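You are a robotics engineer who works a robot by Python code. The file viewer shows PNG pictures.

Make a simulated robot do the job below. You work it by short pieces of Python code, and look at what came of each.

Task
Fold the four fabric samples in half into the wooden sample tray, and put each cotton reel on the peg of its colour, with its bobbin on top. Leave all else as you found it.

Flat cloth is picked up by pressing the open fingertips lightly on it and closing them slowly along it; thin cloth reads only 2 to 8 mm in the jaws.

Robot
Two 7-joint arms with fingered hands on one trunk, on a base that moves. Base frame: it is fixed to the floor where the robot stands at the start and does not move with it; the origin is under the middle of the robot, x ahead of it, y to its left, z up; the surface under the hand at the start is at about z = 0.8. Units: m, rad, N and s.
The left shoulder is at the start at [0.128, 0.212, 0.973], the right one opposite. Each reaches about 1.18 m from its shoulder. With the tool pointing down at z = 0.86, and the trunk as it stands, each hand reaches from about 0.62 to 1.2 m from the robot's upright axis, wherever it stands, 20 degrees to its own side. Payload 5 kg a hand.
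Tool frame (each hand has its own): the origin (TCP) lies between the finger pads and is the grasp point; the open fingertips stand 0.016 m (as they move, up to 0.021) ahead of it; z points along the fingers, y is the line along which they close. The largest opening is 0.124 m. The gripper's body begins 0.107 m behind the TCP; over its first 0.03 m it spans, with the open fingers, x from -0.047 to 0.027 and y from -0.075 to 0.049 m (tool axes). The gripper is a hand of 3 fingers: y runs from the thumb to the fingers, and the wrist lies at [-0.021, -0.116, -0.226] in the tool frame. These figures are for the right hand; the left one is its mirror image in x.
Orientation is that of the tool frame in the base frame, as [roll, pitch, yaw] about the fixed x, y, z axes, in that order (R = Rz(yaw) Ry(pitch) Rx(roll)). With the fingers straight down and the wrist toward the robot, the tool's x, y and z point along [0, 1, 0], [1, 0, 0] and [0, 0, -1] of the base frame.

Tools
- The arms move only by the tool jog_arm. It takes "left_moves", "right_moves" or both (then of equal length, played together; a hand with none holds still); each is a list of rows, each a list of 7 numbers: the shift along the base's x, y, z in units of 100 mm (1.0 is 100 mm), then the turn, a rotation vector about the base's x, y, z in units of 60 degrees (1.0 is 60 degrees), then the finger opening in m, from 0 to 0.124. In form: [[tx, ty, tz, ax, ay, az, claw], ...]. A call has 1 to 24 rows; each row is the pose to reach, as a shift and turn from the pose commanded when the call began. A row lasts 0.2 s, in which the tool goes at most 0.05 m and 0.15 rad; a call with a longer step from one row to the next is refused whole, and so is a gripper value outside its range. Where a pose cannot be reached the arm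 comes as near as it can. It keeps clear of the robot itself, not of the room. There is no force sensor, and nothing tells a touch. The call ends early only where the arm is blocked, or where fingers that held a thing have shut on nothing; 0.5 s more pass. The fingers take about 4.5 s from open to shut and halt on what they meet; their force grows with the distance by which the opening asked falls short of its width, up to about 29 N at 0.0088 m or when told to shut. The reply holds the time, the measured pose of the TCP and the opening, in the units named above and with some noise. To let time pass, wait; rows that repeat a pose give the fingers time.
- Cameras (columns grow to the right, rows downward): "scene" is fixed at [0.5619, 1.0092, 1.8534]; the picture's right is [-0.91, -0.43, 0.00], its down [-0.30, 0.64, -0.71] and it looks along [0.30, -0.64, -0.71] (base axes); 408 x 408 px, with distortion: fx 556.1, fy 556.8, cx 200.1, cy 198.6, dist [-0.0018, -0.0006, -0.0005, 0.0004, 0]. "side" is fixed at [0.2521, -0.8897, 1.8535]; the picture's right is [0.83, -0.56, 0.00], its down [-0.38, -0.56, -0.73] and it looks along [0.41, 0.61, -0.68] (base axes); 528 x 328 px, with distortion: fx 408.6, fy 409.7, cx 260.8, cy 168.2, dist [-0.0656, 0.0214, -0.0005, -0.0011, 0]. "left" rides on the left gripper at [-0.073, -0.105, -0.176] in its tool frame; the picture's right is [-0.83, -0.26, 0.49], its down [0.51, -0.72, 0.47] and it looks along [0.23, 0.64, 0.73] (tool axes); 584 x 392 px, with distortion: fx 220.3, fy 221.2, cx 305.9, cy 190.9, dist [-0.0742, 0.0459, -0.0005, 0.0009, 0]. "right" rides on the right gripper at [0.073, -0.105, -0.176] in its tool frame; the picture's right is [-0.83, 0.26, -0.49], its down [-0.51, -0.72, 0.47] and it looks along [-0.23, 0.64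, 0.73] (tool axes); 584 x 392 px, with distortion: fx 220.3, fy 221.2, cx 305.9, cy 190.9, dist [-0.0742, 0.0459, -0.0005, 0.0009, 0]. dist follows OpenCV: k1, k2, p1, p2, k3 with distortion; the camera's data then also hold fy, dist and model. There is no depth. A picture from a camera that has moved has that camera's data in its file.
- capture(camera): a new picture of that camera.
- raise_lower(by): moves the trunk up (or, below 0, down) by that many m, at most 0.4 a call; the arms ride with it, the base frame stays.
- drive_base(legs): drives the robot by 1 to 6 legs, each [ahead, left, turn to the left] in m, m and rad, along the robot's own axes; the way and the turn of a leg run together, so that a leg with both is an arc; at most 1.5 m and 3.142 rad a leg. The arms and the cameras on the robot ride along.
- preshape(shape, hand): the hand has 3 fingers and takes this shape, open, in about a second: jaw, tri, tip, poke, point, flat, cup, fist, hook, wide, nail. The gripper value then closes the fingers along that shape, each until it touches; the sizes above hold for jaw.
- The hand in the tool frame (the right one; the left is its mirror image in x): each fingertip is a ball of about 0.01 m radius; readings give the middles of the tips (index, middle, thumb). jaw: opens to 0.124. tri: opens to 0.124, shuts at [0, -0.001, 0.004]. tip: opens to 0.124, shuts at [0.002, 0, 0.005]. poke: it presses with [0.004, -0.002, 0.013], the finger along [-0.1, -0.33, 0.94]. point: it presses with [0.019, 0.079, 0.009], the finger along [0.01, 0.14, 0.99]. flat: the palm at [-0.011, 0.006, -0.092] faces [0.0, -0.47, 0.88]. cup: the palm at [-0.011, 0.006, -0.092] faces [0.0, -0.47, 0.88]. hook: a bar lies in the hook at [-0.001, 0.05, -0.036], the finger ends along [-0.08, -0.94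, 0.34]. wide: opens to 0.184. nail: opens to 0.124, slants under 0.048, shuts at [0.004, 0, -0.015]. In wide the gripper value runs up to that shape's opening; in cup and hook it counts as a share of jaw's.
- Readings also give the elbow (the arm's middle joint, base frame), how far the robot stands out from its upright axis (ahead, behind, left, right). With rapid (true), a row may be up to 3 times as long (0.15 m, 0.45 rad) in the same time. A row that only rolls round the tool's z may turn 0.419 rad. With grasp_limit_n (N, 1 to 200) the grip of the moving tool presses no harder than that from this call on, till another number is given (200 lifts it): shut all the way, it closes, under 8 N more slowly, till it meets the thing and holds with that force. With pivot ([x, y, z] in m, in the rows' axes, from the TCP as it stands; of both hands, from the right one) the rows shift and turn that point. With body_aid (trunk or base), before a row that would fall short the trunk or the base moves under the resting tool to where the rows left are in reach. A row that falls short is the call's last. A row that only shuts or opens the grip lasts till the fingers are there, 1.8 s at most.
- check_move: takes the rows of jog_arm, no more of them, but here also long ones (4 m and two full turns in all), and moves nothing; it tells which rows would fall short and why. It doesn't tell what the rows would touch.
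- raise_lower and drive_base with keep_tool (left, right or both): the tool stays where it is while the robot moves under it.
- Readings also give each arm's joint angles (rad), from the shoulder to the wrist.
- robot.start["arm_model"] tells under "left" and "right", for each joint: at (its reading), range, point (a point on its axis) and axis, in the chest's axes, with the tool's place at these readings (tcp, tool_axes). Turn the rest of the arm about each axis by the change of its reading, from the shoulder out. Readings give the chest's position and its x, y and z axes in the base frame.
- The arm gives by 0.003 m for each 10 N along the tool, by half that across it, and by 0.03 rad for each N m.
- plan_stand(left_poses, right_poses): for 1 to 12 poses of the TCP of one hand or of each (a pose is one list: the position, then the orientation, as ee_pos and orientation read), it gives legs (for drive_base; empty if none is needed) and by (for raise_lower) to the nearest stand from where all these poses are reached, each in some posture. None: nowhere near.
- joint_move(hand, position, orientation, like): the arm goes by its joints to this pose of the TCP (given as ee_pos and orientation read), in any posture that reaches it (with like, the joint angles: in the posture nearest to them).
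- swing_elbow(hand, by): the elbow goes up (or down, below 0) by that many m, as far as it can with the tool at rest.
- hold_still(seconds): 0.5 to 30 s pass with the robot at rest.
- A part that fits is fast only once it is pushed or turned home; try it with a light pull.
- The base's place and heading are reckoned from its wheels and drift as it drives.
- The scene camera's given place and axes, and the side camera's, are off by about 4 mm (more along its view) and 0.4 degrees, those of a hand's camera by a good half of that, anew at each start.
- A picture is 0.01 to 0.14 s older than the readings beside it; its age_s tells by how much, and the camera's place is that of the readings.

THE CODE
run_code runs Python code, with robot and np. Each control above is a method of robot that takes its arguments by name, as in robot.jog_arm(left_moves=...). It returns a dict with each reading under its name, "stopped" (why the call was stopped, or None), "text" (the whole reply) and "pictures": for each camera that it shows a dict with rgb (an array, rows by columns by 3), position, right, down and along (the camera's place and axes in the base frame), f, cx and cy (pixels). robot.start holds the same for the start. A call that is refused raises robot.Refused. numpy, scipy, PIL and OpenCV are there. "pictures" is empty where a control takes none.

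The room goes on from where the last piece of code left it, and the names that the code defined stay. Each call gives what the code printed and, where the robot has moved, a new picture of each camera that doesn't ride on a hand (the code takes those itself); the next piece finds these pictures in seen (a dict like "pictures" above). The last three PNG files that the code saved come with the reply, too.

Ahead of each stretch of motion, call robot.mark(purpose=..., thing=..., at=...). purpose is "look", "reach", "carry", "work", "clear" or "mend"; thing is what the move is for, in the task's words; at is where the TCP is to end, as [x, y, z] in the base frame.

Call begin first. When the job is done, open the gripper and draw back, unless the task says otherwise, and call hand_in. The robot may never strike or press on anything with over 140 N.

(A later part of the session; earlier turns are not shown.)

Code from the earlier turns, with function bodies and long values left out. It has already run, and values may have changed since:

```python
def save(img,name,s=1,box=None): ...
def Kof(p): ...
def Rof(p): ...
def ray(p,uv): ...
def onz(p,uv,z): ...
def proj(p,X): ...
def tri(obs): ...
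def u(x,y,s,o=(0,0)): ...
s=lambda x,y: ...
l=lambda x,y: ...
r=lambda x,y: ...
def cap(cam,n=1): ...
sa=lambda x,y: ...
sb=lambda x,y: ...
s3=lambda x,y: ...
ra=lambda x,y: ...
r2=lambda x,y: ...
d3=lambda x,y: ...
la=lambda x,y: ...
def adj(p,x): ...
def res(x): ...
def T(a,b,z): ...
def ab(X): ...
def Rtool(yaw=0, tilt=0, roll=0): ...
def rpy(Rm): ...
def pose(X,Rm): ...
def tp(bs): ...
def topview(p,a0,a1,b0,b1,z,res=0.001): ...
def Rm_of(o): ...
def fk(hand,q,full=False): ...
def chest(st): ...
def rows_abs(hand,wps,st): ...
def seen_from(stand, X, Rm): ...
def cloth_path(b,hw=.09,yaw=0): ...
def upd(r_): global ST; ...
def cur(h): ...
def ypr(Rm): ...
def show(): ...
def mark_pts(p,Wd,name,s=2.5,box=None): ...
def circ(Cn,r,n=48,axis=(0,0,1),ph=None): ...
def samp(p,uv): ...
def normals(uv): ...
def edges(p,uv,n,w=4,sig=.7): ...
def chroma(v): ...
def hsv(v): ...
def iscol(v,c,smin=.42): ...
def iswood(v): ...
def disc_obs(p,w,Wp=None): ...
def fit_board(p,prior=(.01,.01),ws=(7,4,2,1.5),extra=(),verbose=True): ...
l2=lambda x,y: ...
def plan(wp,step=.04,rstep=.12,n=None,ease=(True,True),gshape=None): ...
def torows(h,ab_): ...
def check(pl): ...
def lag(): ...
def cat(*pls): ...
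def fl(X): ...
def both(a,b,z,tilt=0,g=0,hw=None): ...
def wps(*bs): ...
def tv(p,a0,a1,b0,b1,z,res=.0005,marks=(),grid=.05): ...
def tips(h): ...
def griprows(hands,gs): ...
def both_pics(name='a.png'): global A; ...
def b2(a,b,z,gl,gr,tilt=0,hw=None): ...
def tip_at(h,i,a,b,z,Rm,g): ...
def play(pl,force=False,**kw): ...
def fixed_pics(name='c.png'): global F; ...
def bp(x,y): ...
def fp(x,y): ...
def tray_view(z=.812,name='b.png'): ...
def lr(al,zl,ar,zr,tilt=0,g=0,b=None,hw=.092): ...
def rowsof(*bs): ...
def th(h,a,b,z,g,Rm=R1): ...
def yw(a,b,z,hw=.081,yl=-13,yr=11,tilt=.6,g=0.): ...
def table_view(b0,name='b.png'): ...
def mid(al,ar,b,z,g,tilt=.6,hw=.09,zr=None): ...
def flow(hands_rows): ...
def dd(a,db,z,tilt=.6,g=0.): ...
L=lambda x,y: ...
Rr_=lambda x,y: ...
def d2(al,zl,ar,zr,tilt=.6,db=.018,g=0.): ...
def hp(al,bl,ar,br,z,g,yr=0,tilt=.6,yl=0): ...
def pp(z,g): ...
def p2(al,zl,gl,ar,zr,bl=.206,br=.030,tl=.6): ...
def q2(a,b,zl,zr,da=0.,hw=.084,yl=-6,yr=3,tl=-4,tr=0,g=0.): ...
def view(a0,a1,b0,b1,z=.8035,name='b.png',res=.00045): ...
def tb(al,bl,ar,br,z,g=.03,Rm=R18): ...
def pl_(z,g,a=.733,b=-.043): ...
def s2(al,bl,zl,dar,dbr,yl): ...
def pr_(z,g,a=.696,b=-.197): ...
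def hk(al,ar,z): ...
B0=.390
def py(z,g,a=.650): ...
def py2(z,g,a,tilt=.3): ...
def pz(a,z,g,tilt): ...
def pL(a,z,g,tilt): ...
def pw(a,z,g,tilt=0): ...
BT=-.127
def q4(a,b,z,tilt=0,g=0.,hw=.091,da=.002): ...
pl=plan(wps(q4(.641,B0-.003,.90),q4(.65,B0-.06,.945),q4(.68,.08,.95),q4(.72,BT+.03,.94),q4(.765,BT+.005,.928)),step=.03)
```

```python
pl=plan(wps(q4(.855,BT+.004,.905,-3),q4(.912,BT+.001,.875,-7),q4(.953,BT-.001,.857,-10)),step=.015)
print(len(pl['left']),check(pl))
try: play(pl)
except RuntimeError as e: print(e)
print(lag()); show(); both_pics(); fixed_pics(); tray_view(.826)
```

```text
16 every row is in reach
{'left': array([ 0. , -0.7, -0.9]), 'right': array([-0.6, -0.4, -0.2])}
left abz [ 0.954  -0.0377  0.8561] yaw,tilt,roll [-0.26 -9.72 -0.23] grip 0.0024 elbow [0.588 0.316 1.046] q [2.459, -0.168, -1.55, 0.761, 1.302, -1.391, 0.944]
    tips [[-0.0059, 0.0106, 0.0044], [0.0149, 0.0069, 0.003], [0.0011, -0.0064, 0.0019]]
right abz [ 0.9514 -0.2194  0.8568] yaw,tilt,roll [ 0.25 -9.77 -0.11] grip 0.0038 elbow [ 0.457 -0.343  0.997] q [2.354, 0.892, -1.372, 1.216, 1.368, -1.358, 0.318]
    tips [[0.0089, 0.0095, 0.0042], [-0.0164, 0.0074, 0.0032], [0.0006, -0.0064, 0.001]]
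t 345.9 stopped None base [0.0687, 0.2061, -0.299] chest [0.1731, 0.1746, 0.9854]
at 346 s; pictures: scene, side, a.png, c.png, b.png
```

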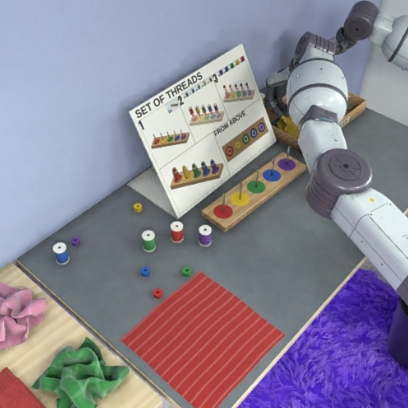

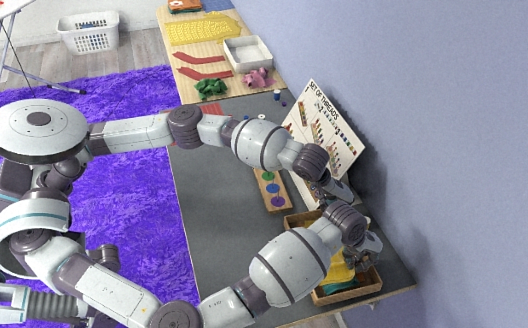

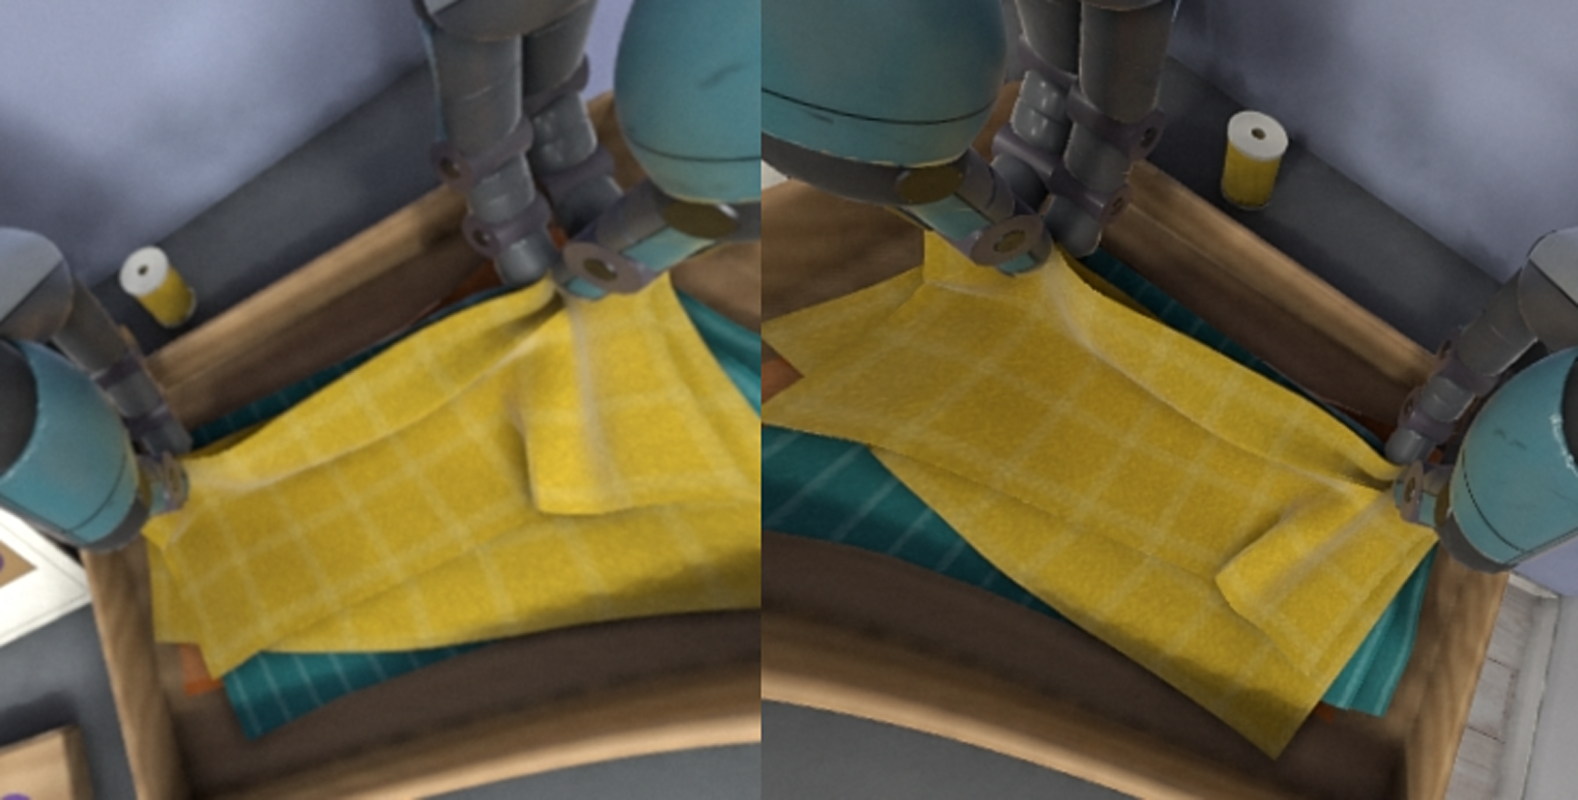

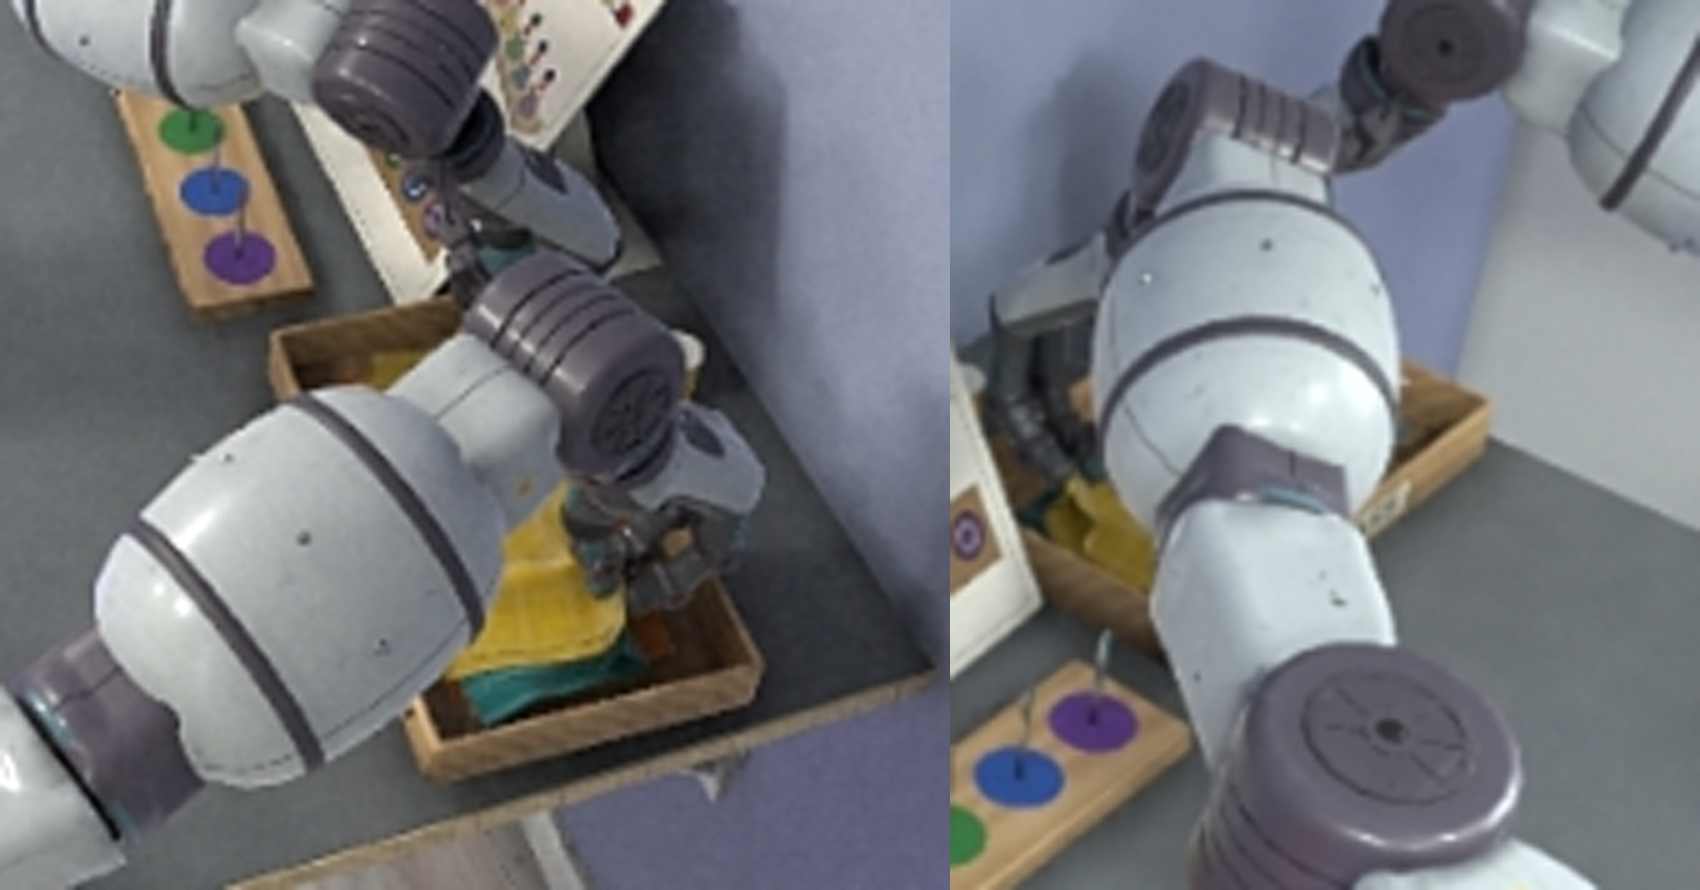

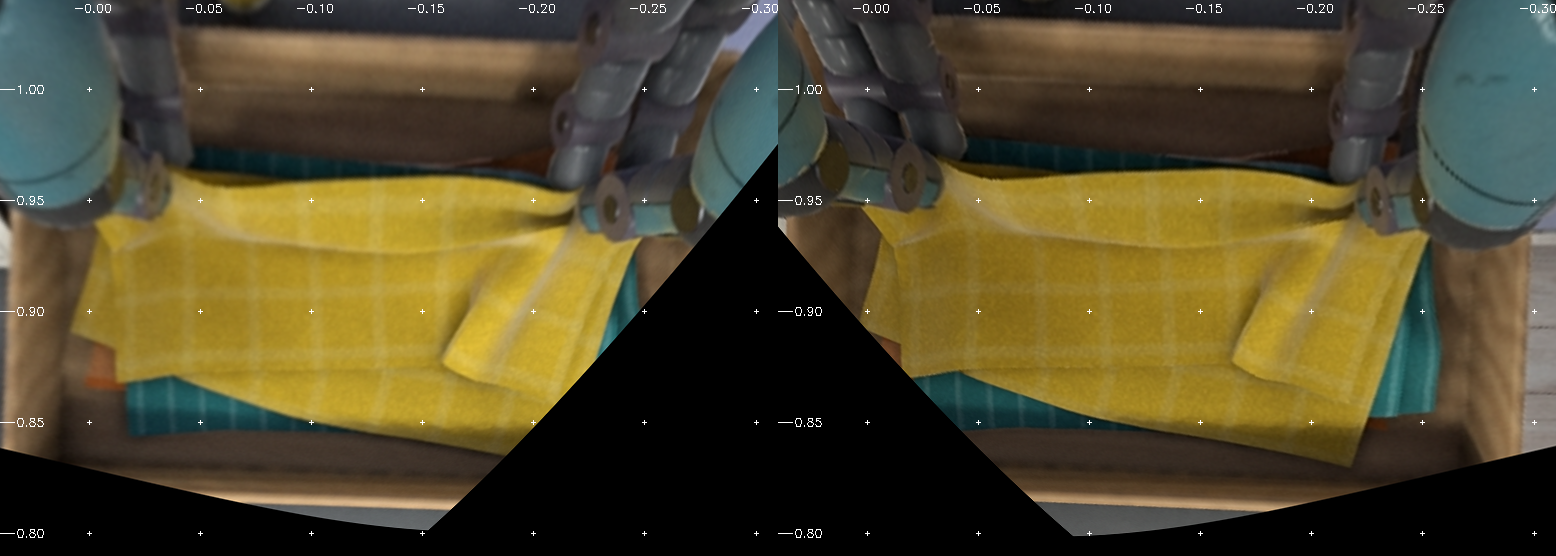

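```python
robot.mark(purpose='clear',thing='yellow fabric sample',at=list(T(.94,BT,.915)))
try:
    play(griprows(['left','right'],[.02]))
    play(plan(wps(q4(.957,BT-.001,.88,-6,.026),q4(.935,BT-.001,.918,0,.036)),step=.02))
except RuntimeError as e: print(e)
show(); both_pics(); fixed_pics(); tray_view(.83)
```

```text
left abz [ 0.9362 -0.0374  0.9172] yaw,tilt,roll [-0.09  0.09 -0.11] grip 0.0353 elbow [0.588 0.358 1.088] q [2.555, -0.079, -1.585, 1.011, 1.225, -1.375, 1.121]
    tips [[-0.0076, 0.0263, 0.0039], [0.0148, 0.0263, 0.0052], [-0.0003, -0.0283, 0.0034]]
right abz [ 0.9335 -0.2185  0.9174] yaw,tilt,roll [ 0.08 -0.09  0.  ] grip 0.035 elbow [ 0.42  -0.375  1.006] q [2.4, 0.995, -1.34, 1.395, 1.319, -1.293, 0.403]
    tips [[0.0092, 0.0272, 0.005], [-0.0157, 0.0284, 0.0053], [-0.0003, -0.0286, 0.0031]]
t 348.7 stopped None base [0.0687, 0.2061, -0.299] chest [0.1736, 0.1744, 0.9835]
at 349 s; pictures: scene, side, a.png, c.png, b.png
```

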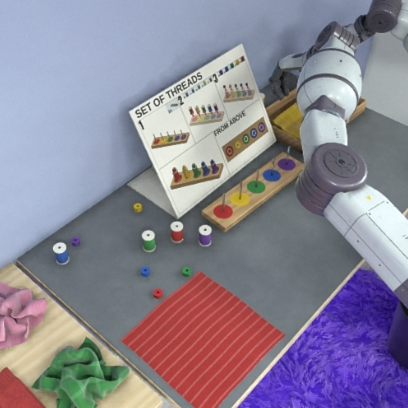

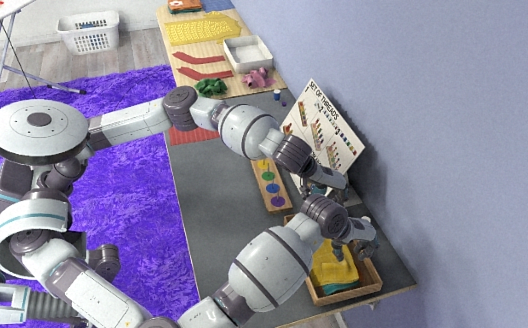

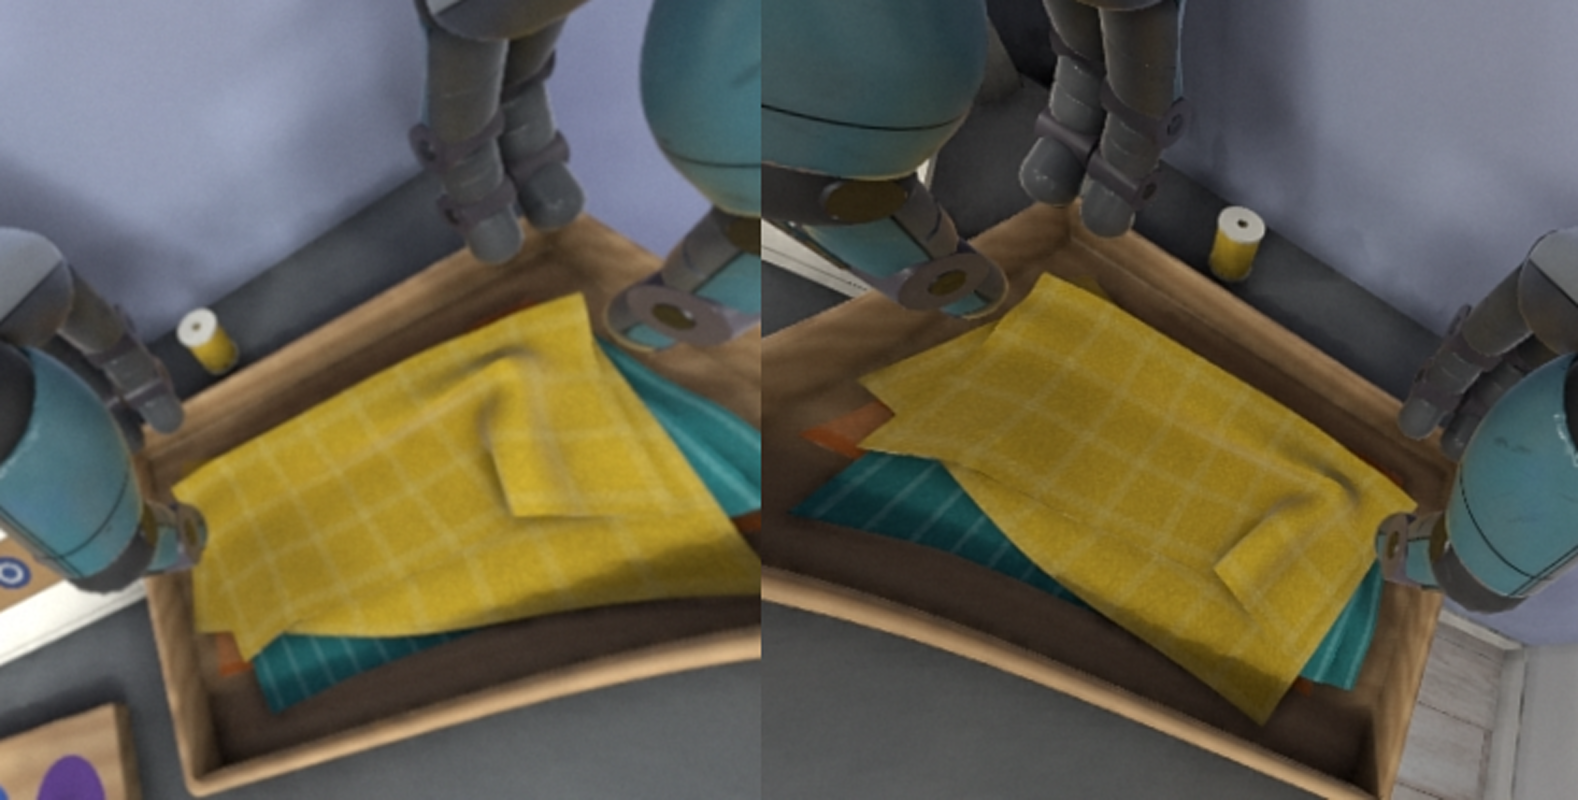

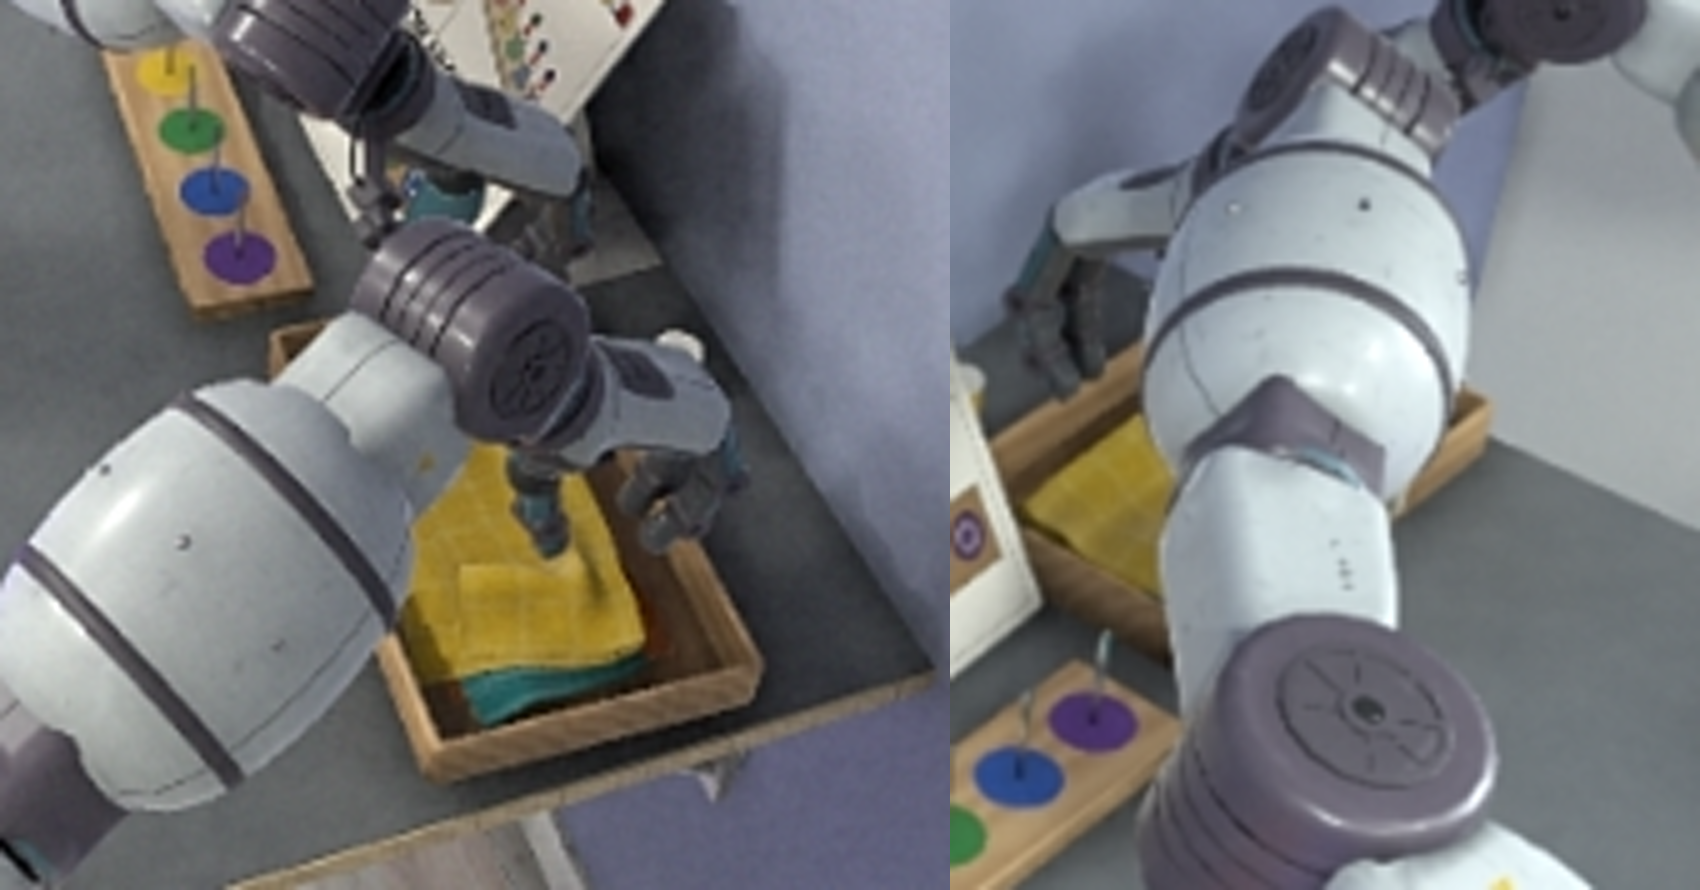

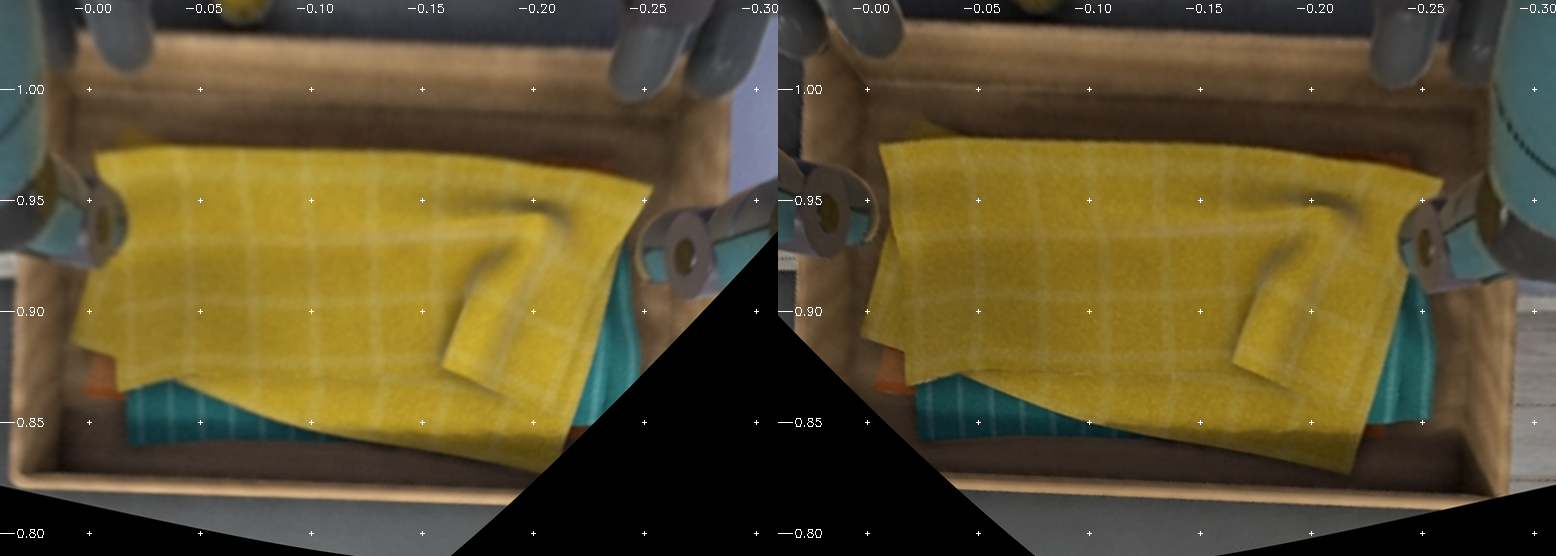

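```python
B0=.664
robot.mark(purpose='reach',thing='red fabric sample',at=list(T(.651,B0,.8133)))
pl=plan(wps(q4(.83,BT+.005,.93,0,.045),q4(.715,.03,.925,0,.05),q4(.66,.35,.91,0,.05),q4(.652,B0-.035,.875,0,.05,.092,0),q4(.651,B0,.835,0,.05,.092,0)),step=.045)
print(len(pl['left']),check(pl))
try: play(pl)
except RuntimeError as e: print(e)
print(lag()); show(); both_pics(); table_view(B0)
```

```text
24 every row is in reach
{'left': array([ 0.3, -0.2, -1.3]), 'right': array([-0.5, -0.1, -0.4])}
left abz [0.6513 0.7558 0.8337] yaw,tilt,roll [-0.21  0.09 -0.29] grip 0.0493 elbow [0.121 0.91  0.971] q [2.492, 1.656, -1.55, 2.042, 1.407, -1.164, 0.415]
    tips [[-0.0085, 0.0341, 0.0048], [0.0156, 0.0343, 0.0053], [-0.0002, -0.0352, 0.0024]]
right abz [0.6505 0.5719 0.8346] yaw,tilt,roll [ 0.08 -0.03 -0.11] grip 0.049 elbow [0.587 0.111 1.069] q [2.513, -0.141, -1.567, 1.628, 1.143, -1.66, 1.751]
    tips [[0.0089, 0.0338, 0.0048], [-0.0158, 0.0348, 0.0045], [0.0, -0.0342, 0.0035]]
t 354.0 stopped None base [0.0686, 0.2061, -0.299] chest [0.1734, 0.1746, 0.9843]
at 354 s; pictures: scene, side, a.png, b.png
```

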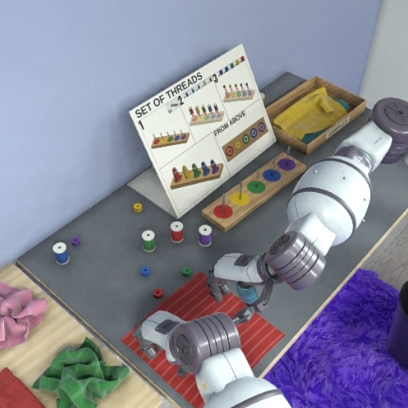

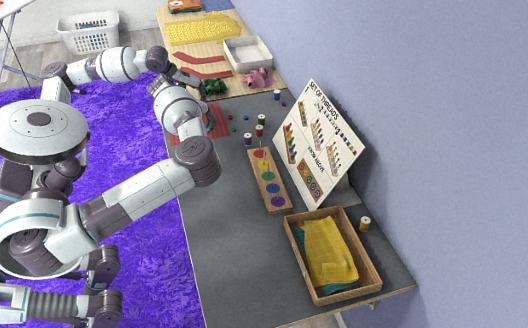

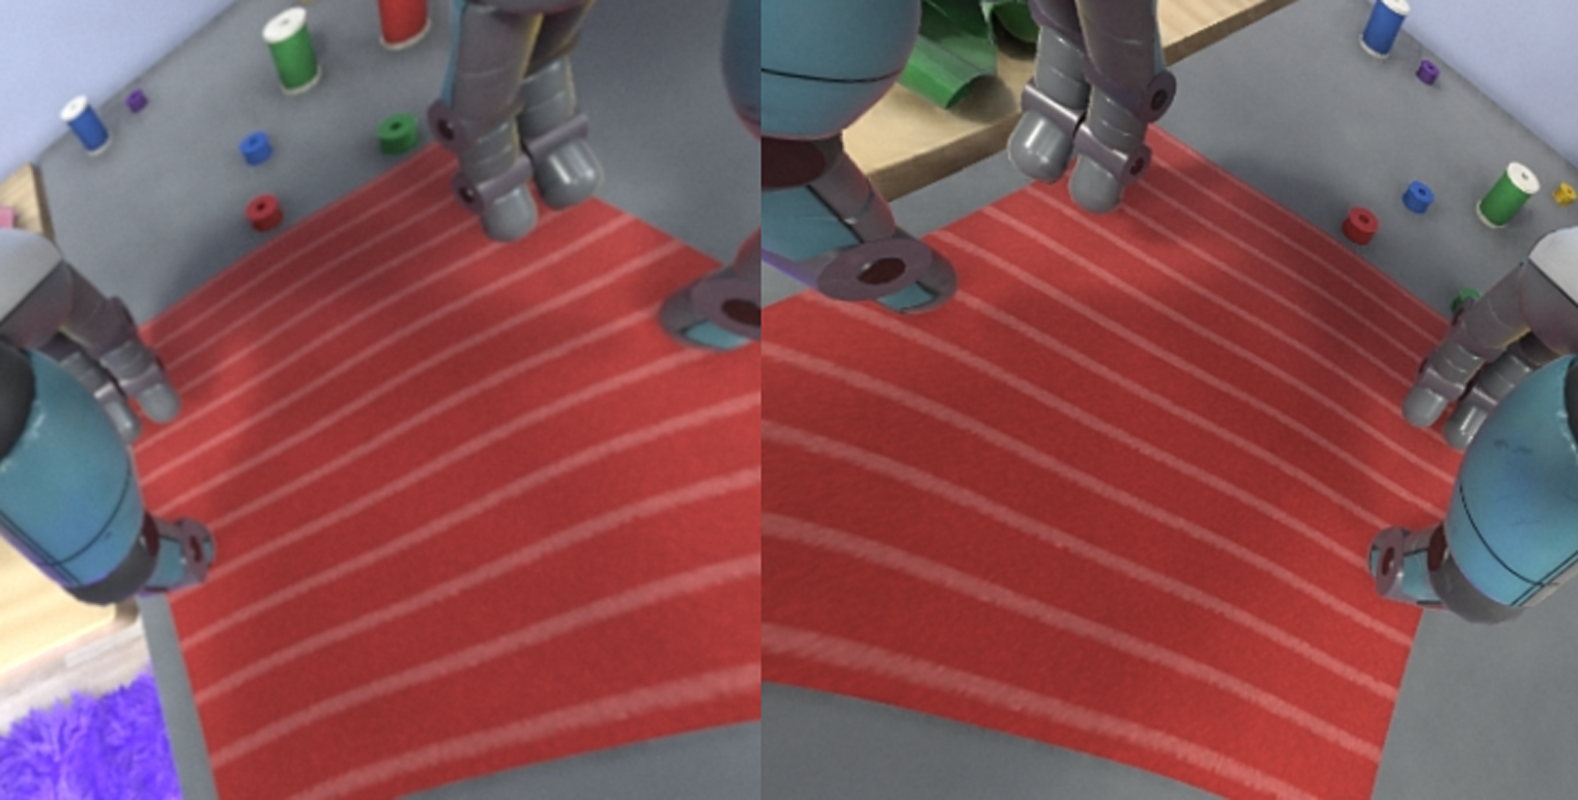

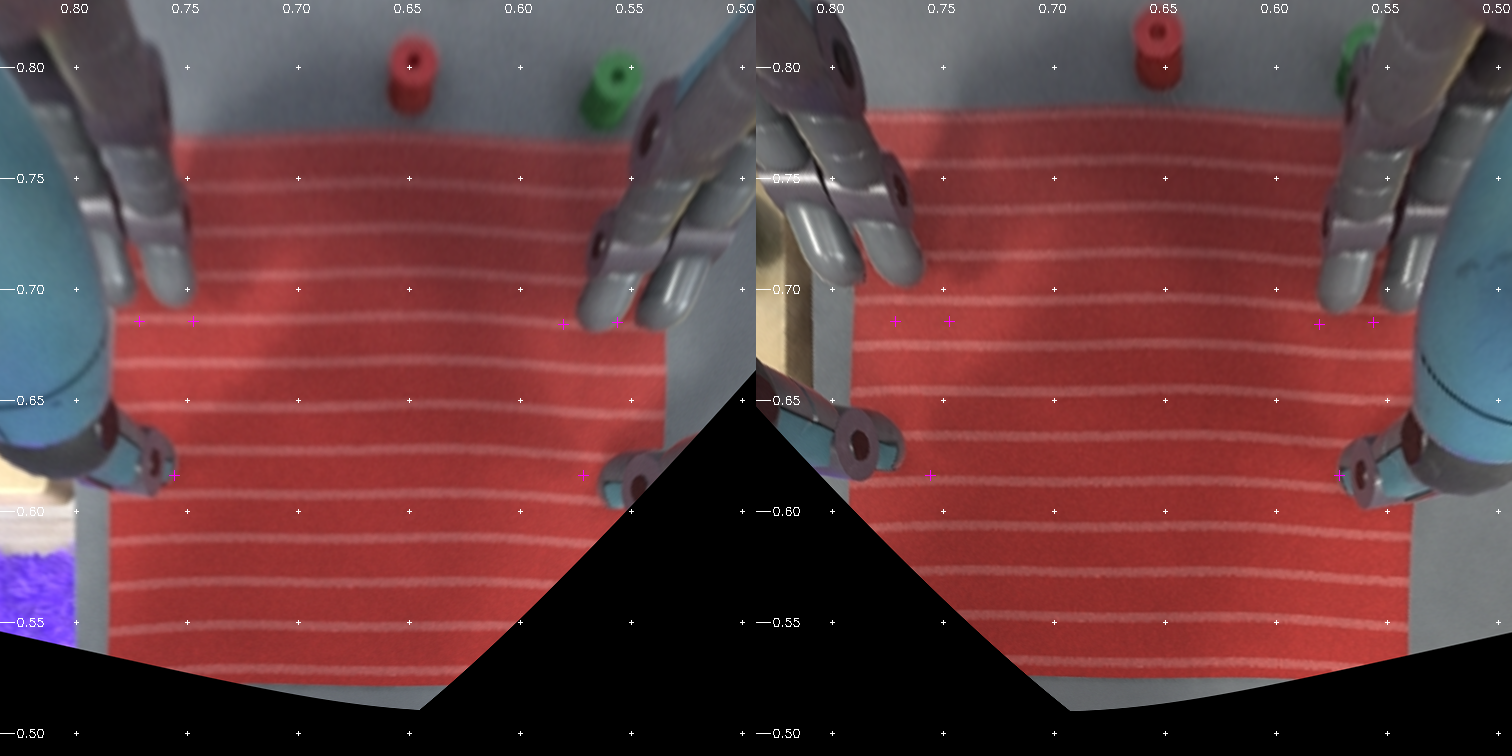

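```python
import inspect
show()
both_pics(); table_view(B0)
```

```text
left abz [0.6513 0.7558 0.8337] yaw,tilt,roll [-0.21  0.09 -0.29] grip 0.0493 elbow [0.121 0.91  0.971] q [2.492, 1.656, -1.55, 2.042, 1.407, -1.164, 0.415]
    tips [[-0.0085, 0.0341, 0.0048], [0.0156, 0.0343, 0.0053], [-0.0002, -0.0352, 0.0024]]
right abz [0.6505 0.5719 0.8346] yaw,tilt,roll [ 0.08 -0.03 -0.11] grip 0.049 elbow [0.587 0.111 1.069] q [2.513, -0.141, -1.567, 1.628, 1.143, -1.66, 1.751]
    tips [[0.0089, 0.0338, 0.0048], [-0.0158, 0.0348, 0.0045], [0.0, -0.0342, 0.0035]]
t 354.0 stopped None base [0.0686, 0.2061, -0.299] chest [0.1734, 0.1746, 0.9843]
at 354 s; pictures: a.png, b.png
```

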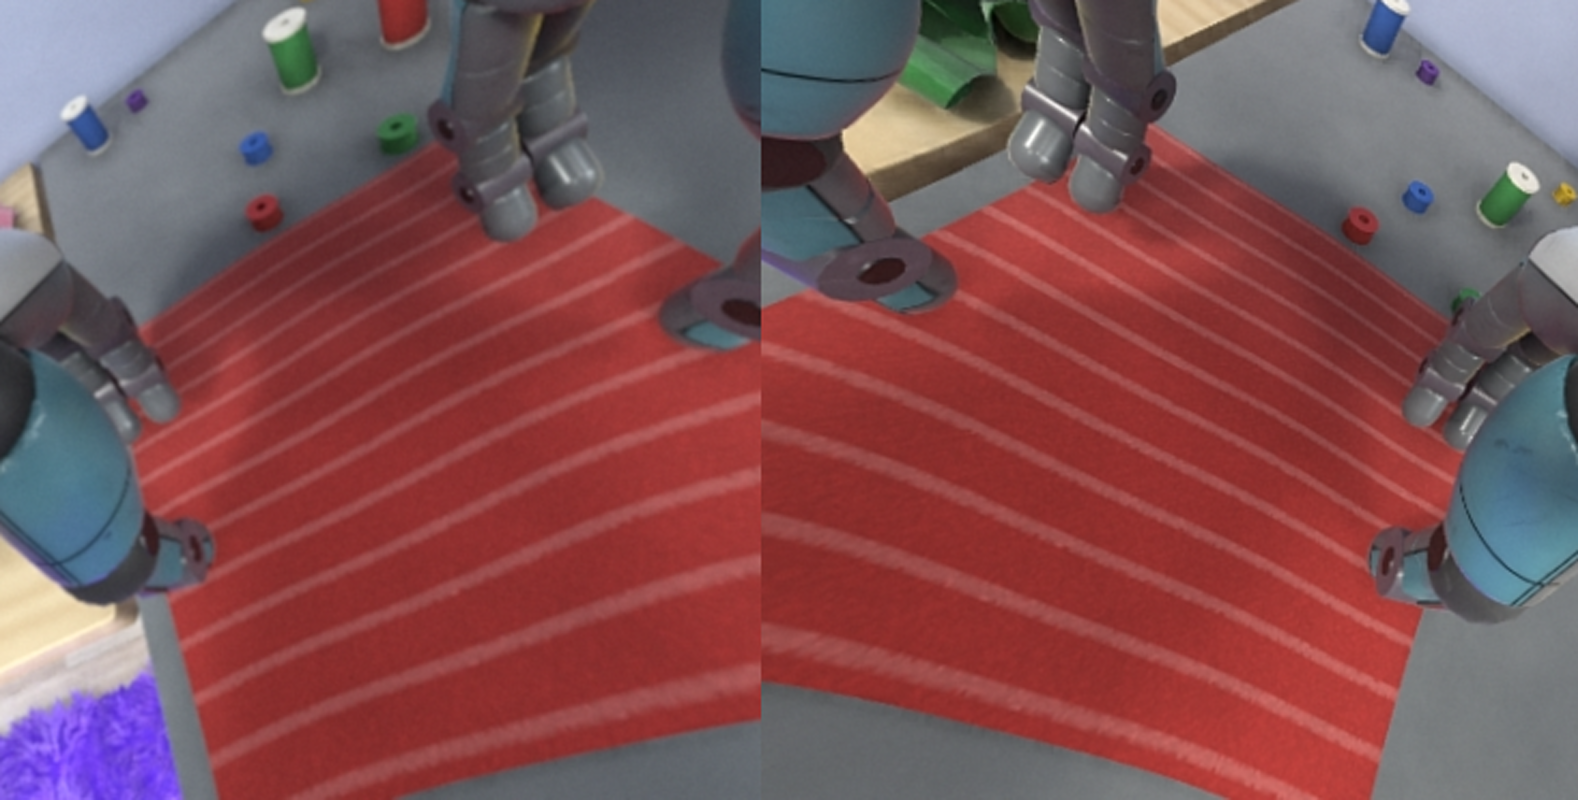

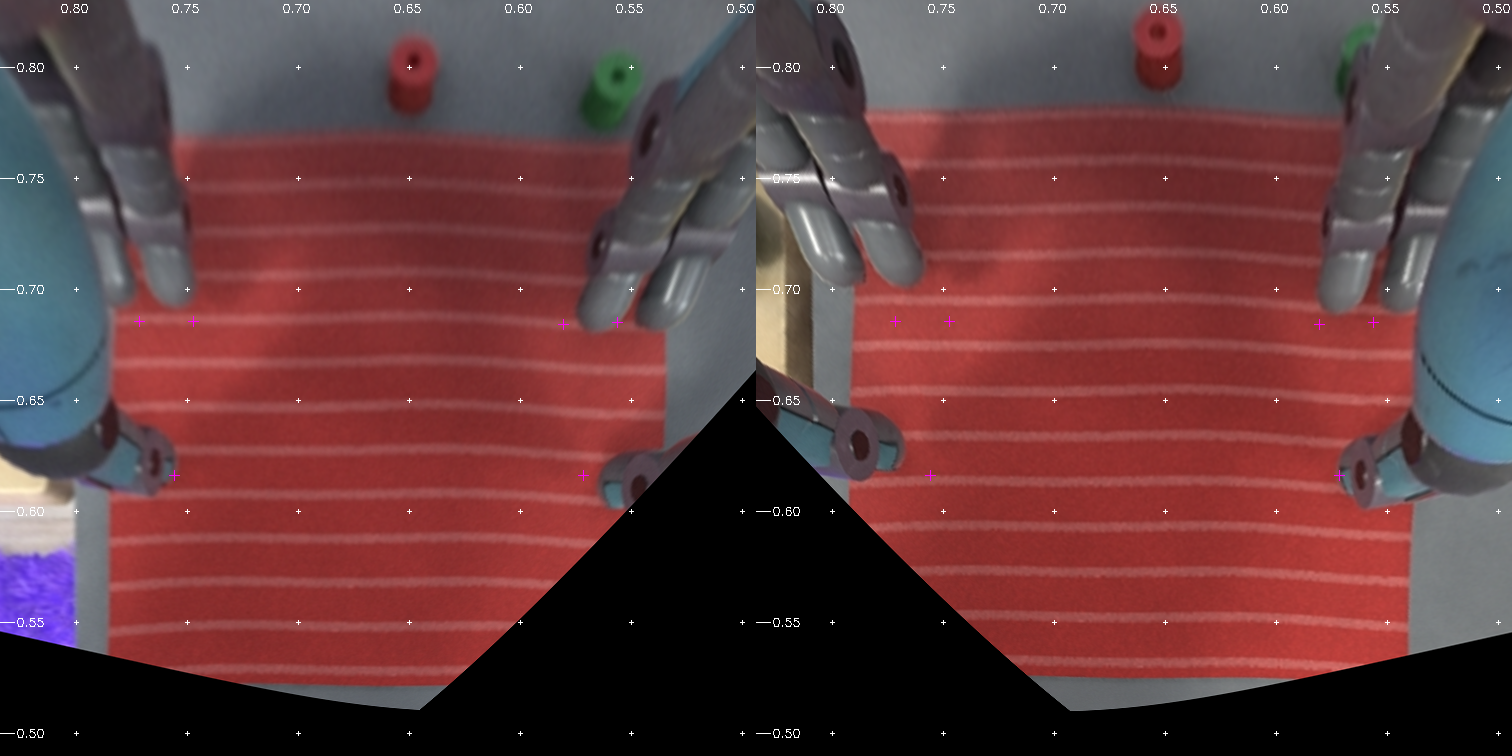

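```python
a0=.650
rows=rowsof(pw(a0,.826,.05,.05),pw(a0,.818,.05,.05),pw(a0,.8145,.05,.05),pw(a0,.8133,.05,.05),pw(a0,.8133,.05,.05),
  *[pw(a0-.006*k/7,.8133,.026,.05) for k in range(1,8)])
play(rows); show()
both_pics(); table_view(B0)
```

```text
STOPPED stopped in row 10 (left hand): the held thing left the tool; the commanded pose is now the measured one
left abz [0.6468 0.7542 0.8165] yaw,tilt,roll [-0.09  0.21 -0.17] grip 0.0283 elbow [0.114 0.909 0.969] q [2.459, 1.674, -1.557, 2.061, 1.386, -1.127, 0.426]
    tips [[-0.0092, 0.0242, 0.0055], [0.0158, 0.0258, 0.005], [0.0008, -0.0255, 0.0044]]
right abz [0.6428 0.5727 0.8171] yaw,tilt,roll [0.31 0.38 0.29] grip 0.0266 elbow [0.589 0.112 1.057] q [2.489, -0.145, -1.58, 1.653, 1.115, -1.66, 1.778]
    tips [[0.0082, 0.0246, 0.0054], [-0.0161, 0.0239, 0.0052], [-0.0003, -0.0245, 0.004]]
t 357.6 stopped stopped in row 10 (left hand): the held thing left the tool; the commanded pose is now the measured one base [0.0687, 0.206, -0.299] chest [0.173, 0.1743, 0.9846]
Traceback (most recent call last):
  File "code131", line 4, in <module>
    play(rows); show()
    ~~~~^^^^^^
  File "code42", line 14, in play
    raise RuntimeError('stopped')
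RuntimeError: stopped
at 358 s; pictures: scene, side
```

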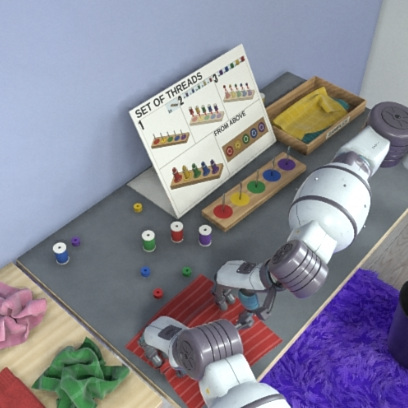

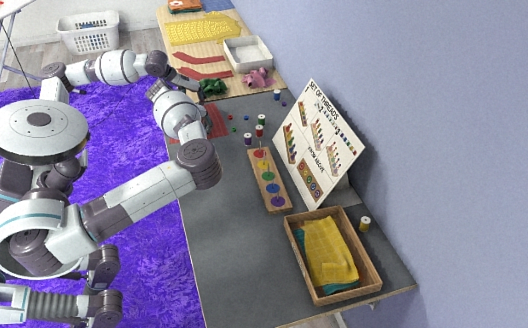

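```python
both_pics(); table_view(B0)
```

```text
at 358 s; pictures: a.png, b.png
```

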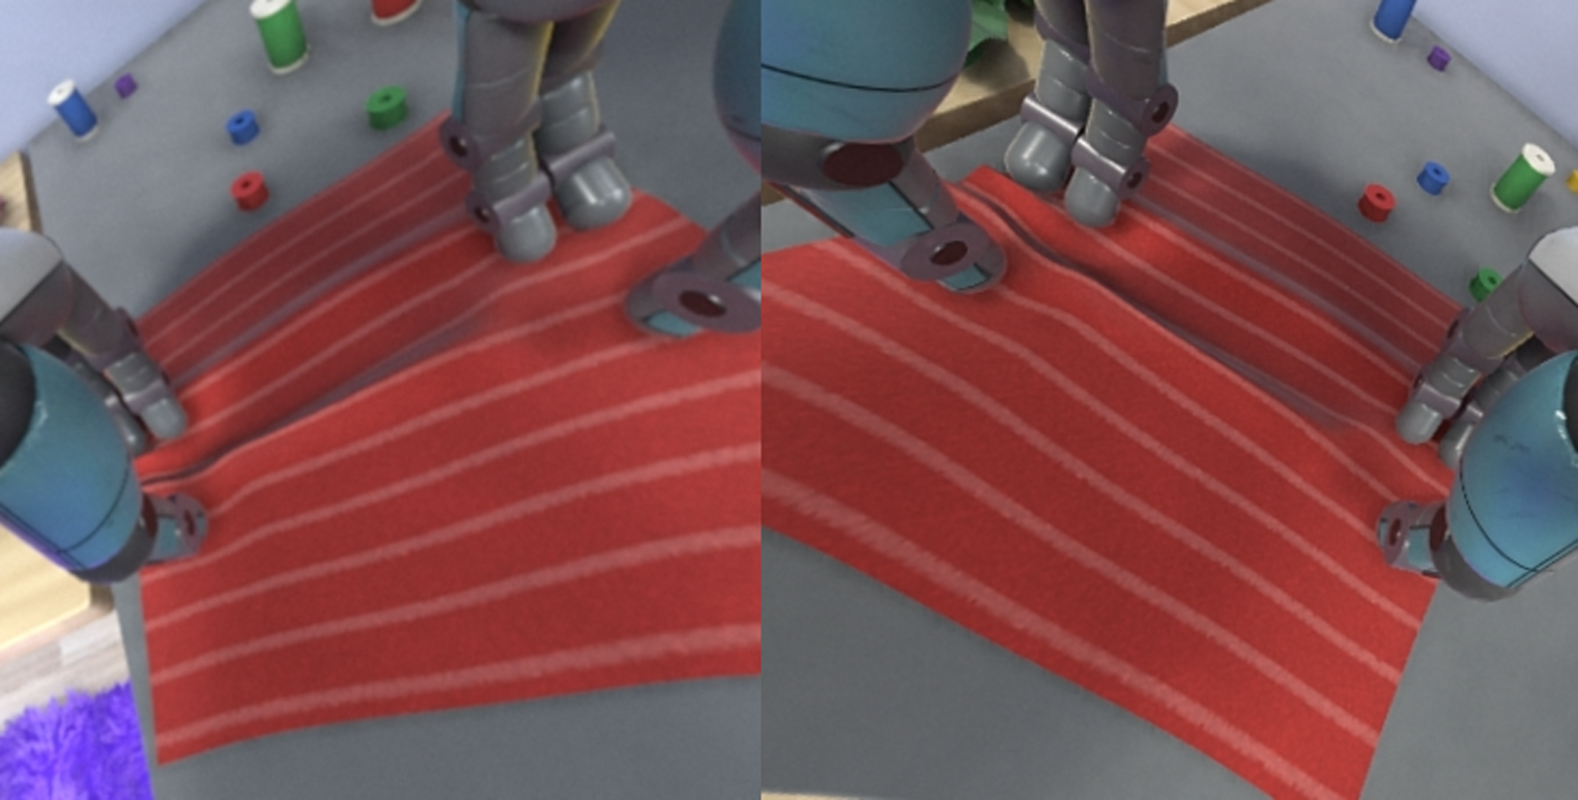

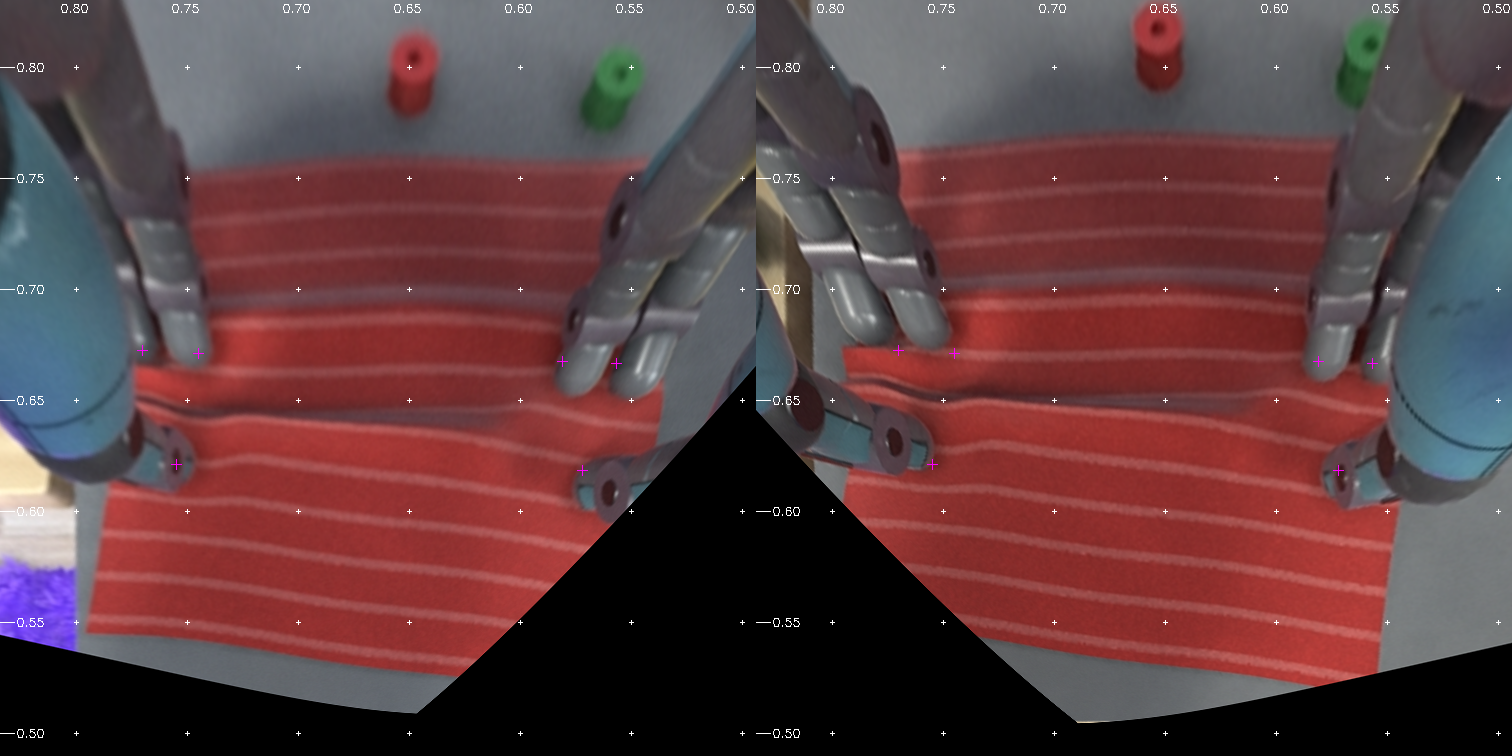

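```python
def pz(z,g,da=0): return {'left':(T(.647+da,.7545,z),Rtool(0,.1),g),'right':(T(.6435+da,.573,z),Rtool(0,-.05),g)}
rows=rowsof(pz(.8142,.028),pz(.8134,.028),pz(.8134,0,.0002),pz(.8135,0,.0004),pz(.8138,0,.0006),pz(.8142,0,.0006),pz(.8146,0,.0006),pz(.815,0,.0006),pz(.815,0,.0006))
try: play(rows)
except RuntimeError as e: print(e)
show()
both_pics(); table_view(B0)
```

```text
left abz [0.6469 0.7535 0.8157] yaw,tilt,roll [-0.09  0.32 -0.17] grip 0.0018 elbow [0.114 0.909 0.97 ] q [2.456, 1.672, -1.557, 2.059, 1.384, -1.122, 0.428]
    tips [[-0.0069, 0.0092, 0.0049], [0.0165, 0.0059, 0.0037], [0.0001, -0.0067, 0.0013]]
right abz [0.6444 0.5734 0.8177] yaw,tilt,roll [-0.26  0.09  0.  ] grip 0.0032 elbow [0.589 0.114 1.057] q [2.487, -0.15, -1.58, 1.637, 1.119, -1.665, 1.775]
    tips [[0.008, 0.0125, 0.0014], [-0.0161, 0.0036, 0.0049], [0.0018, -0.0008, 0.0002]]
t 361.2 stopped None base [0.0687, 0.2061, -0.299] chest [0.1723, 0.1742, 0.9847]
at 361 s; pictures: scene, side, a.png, b.png
```

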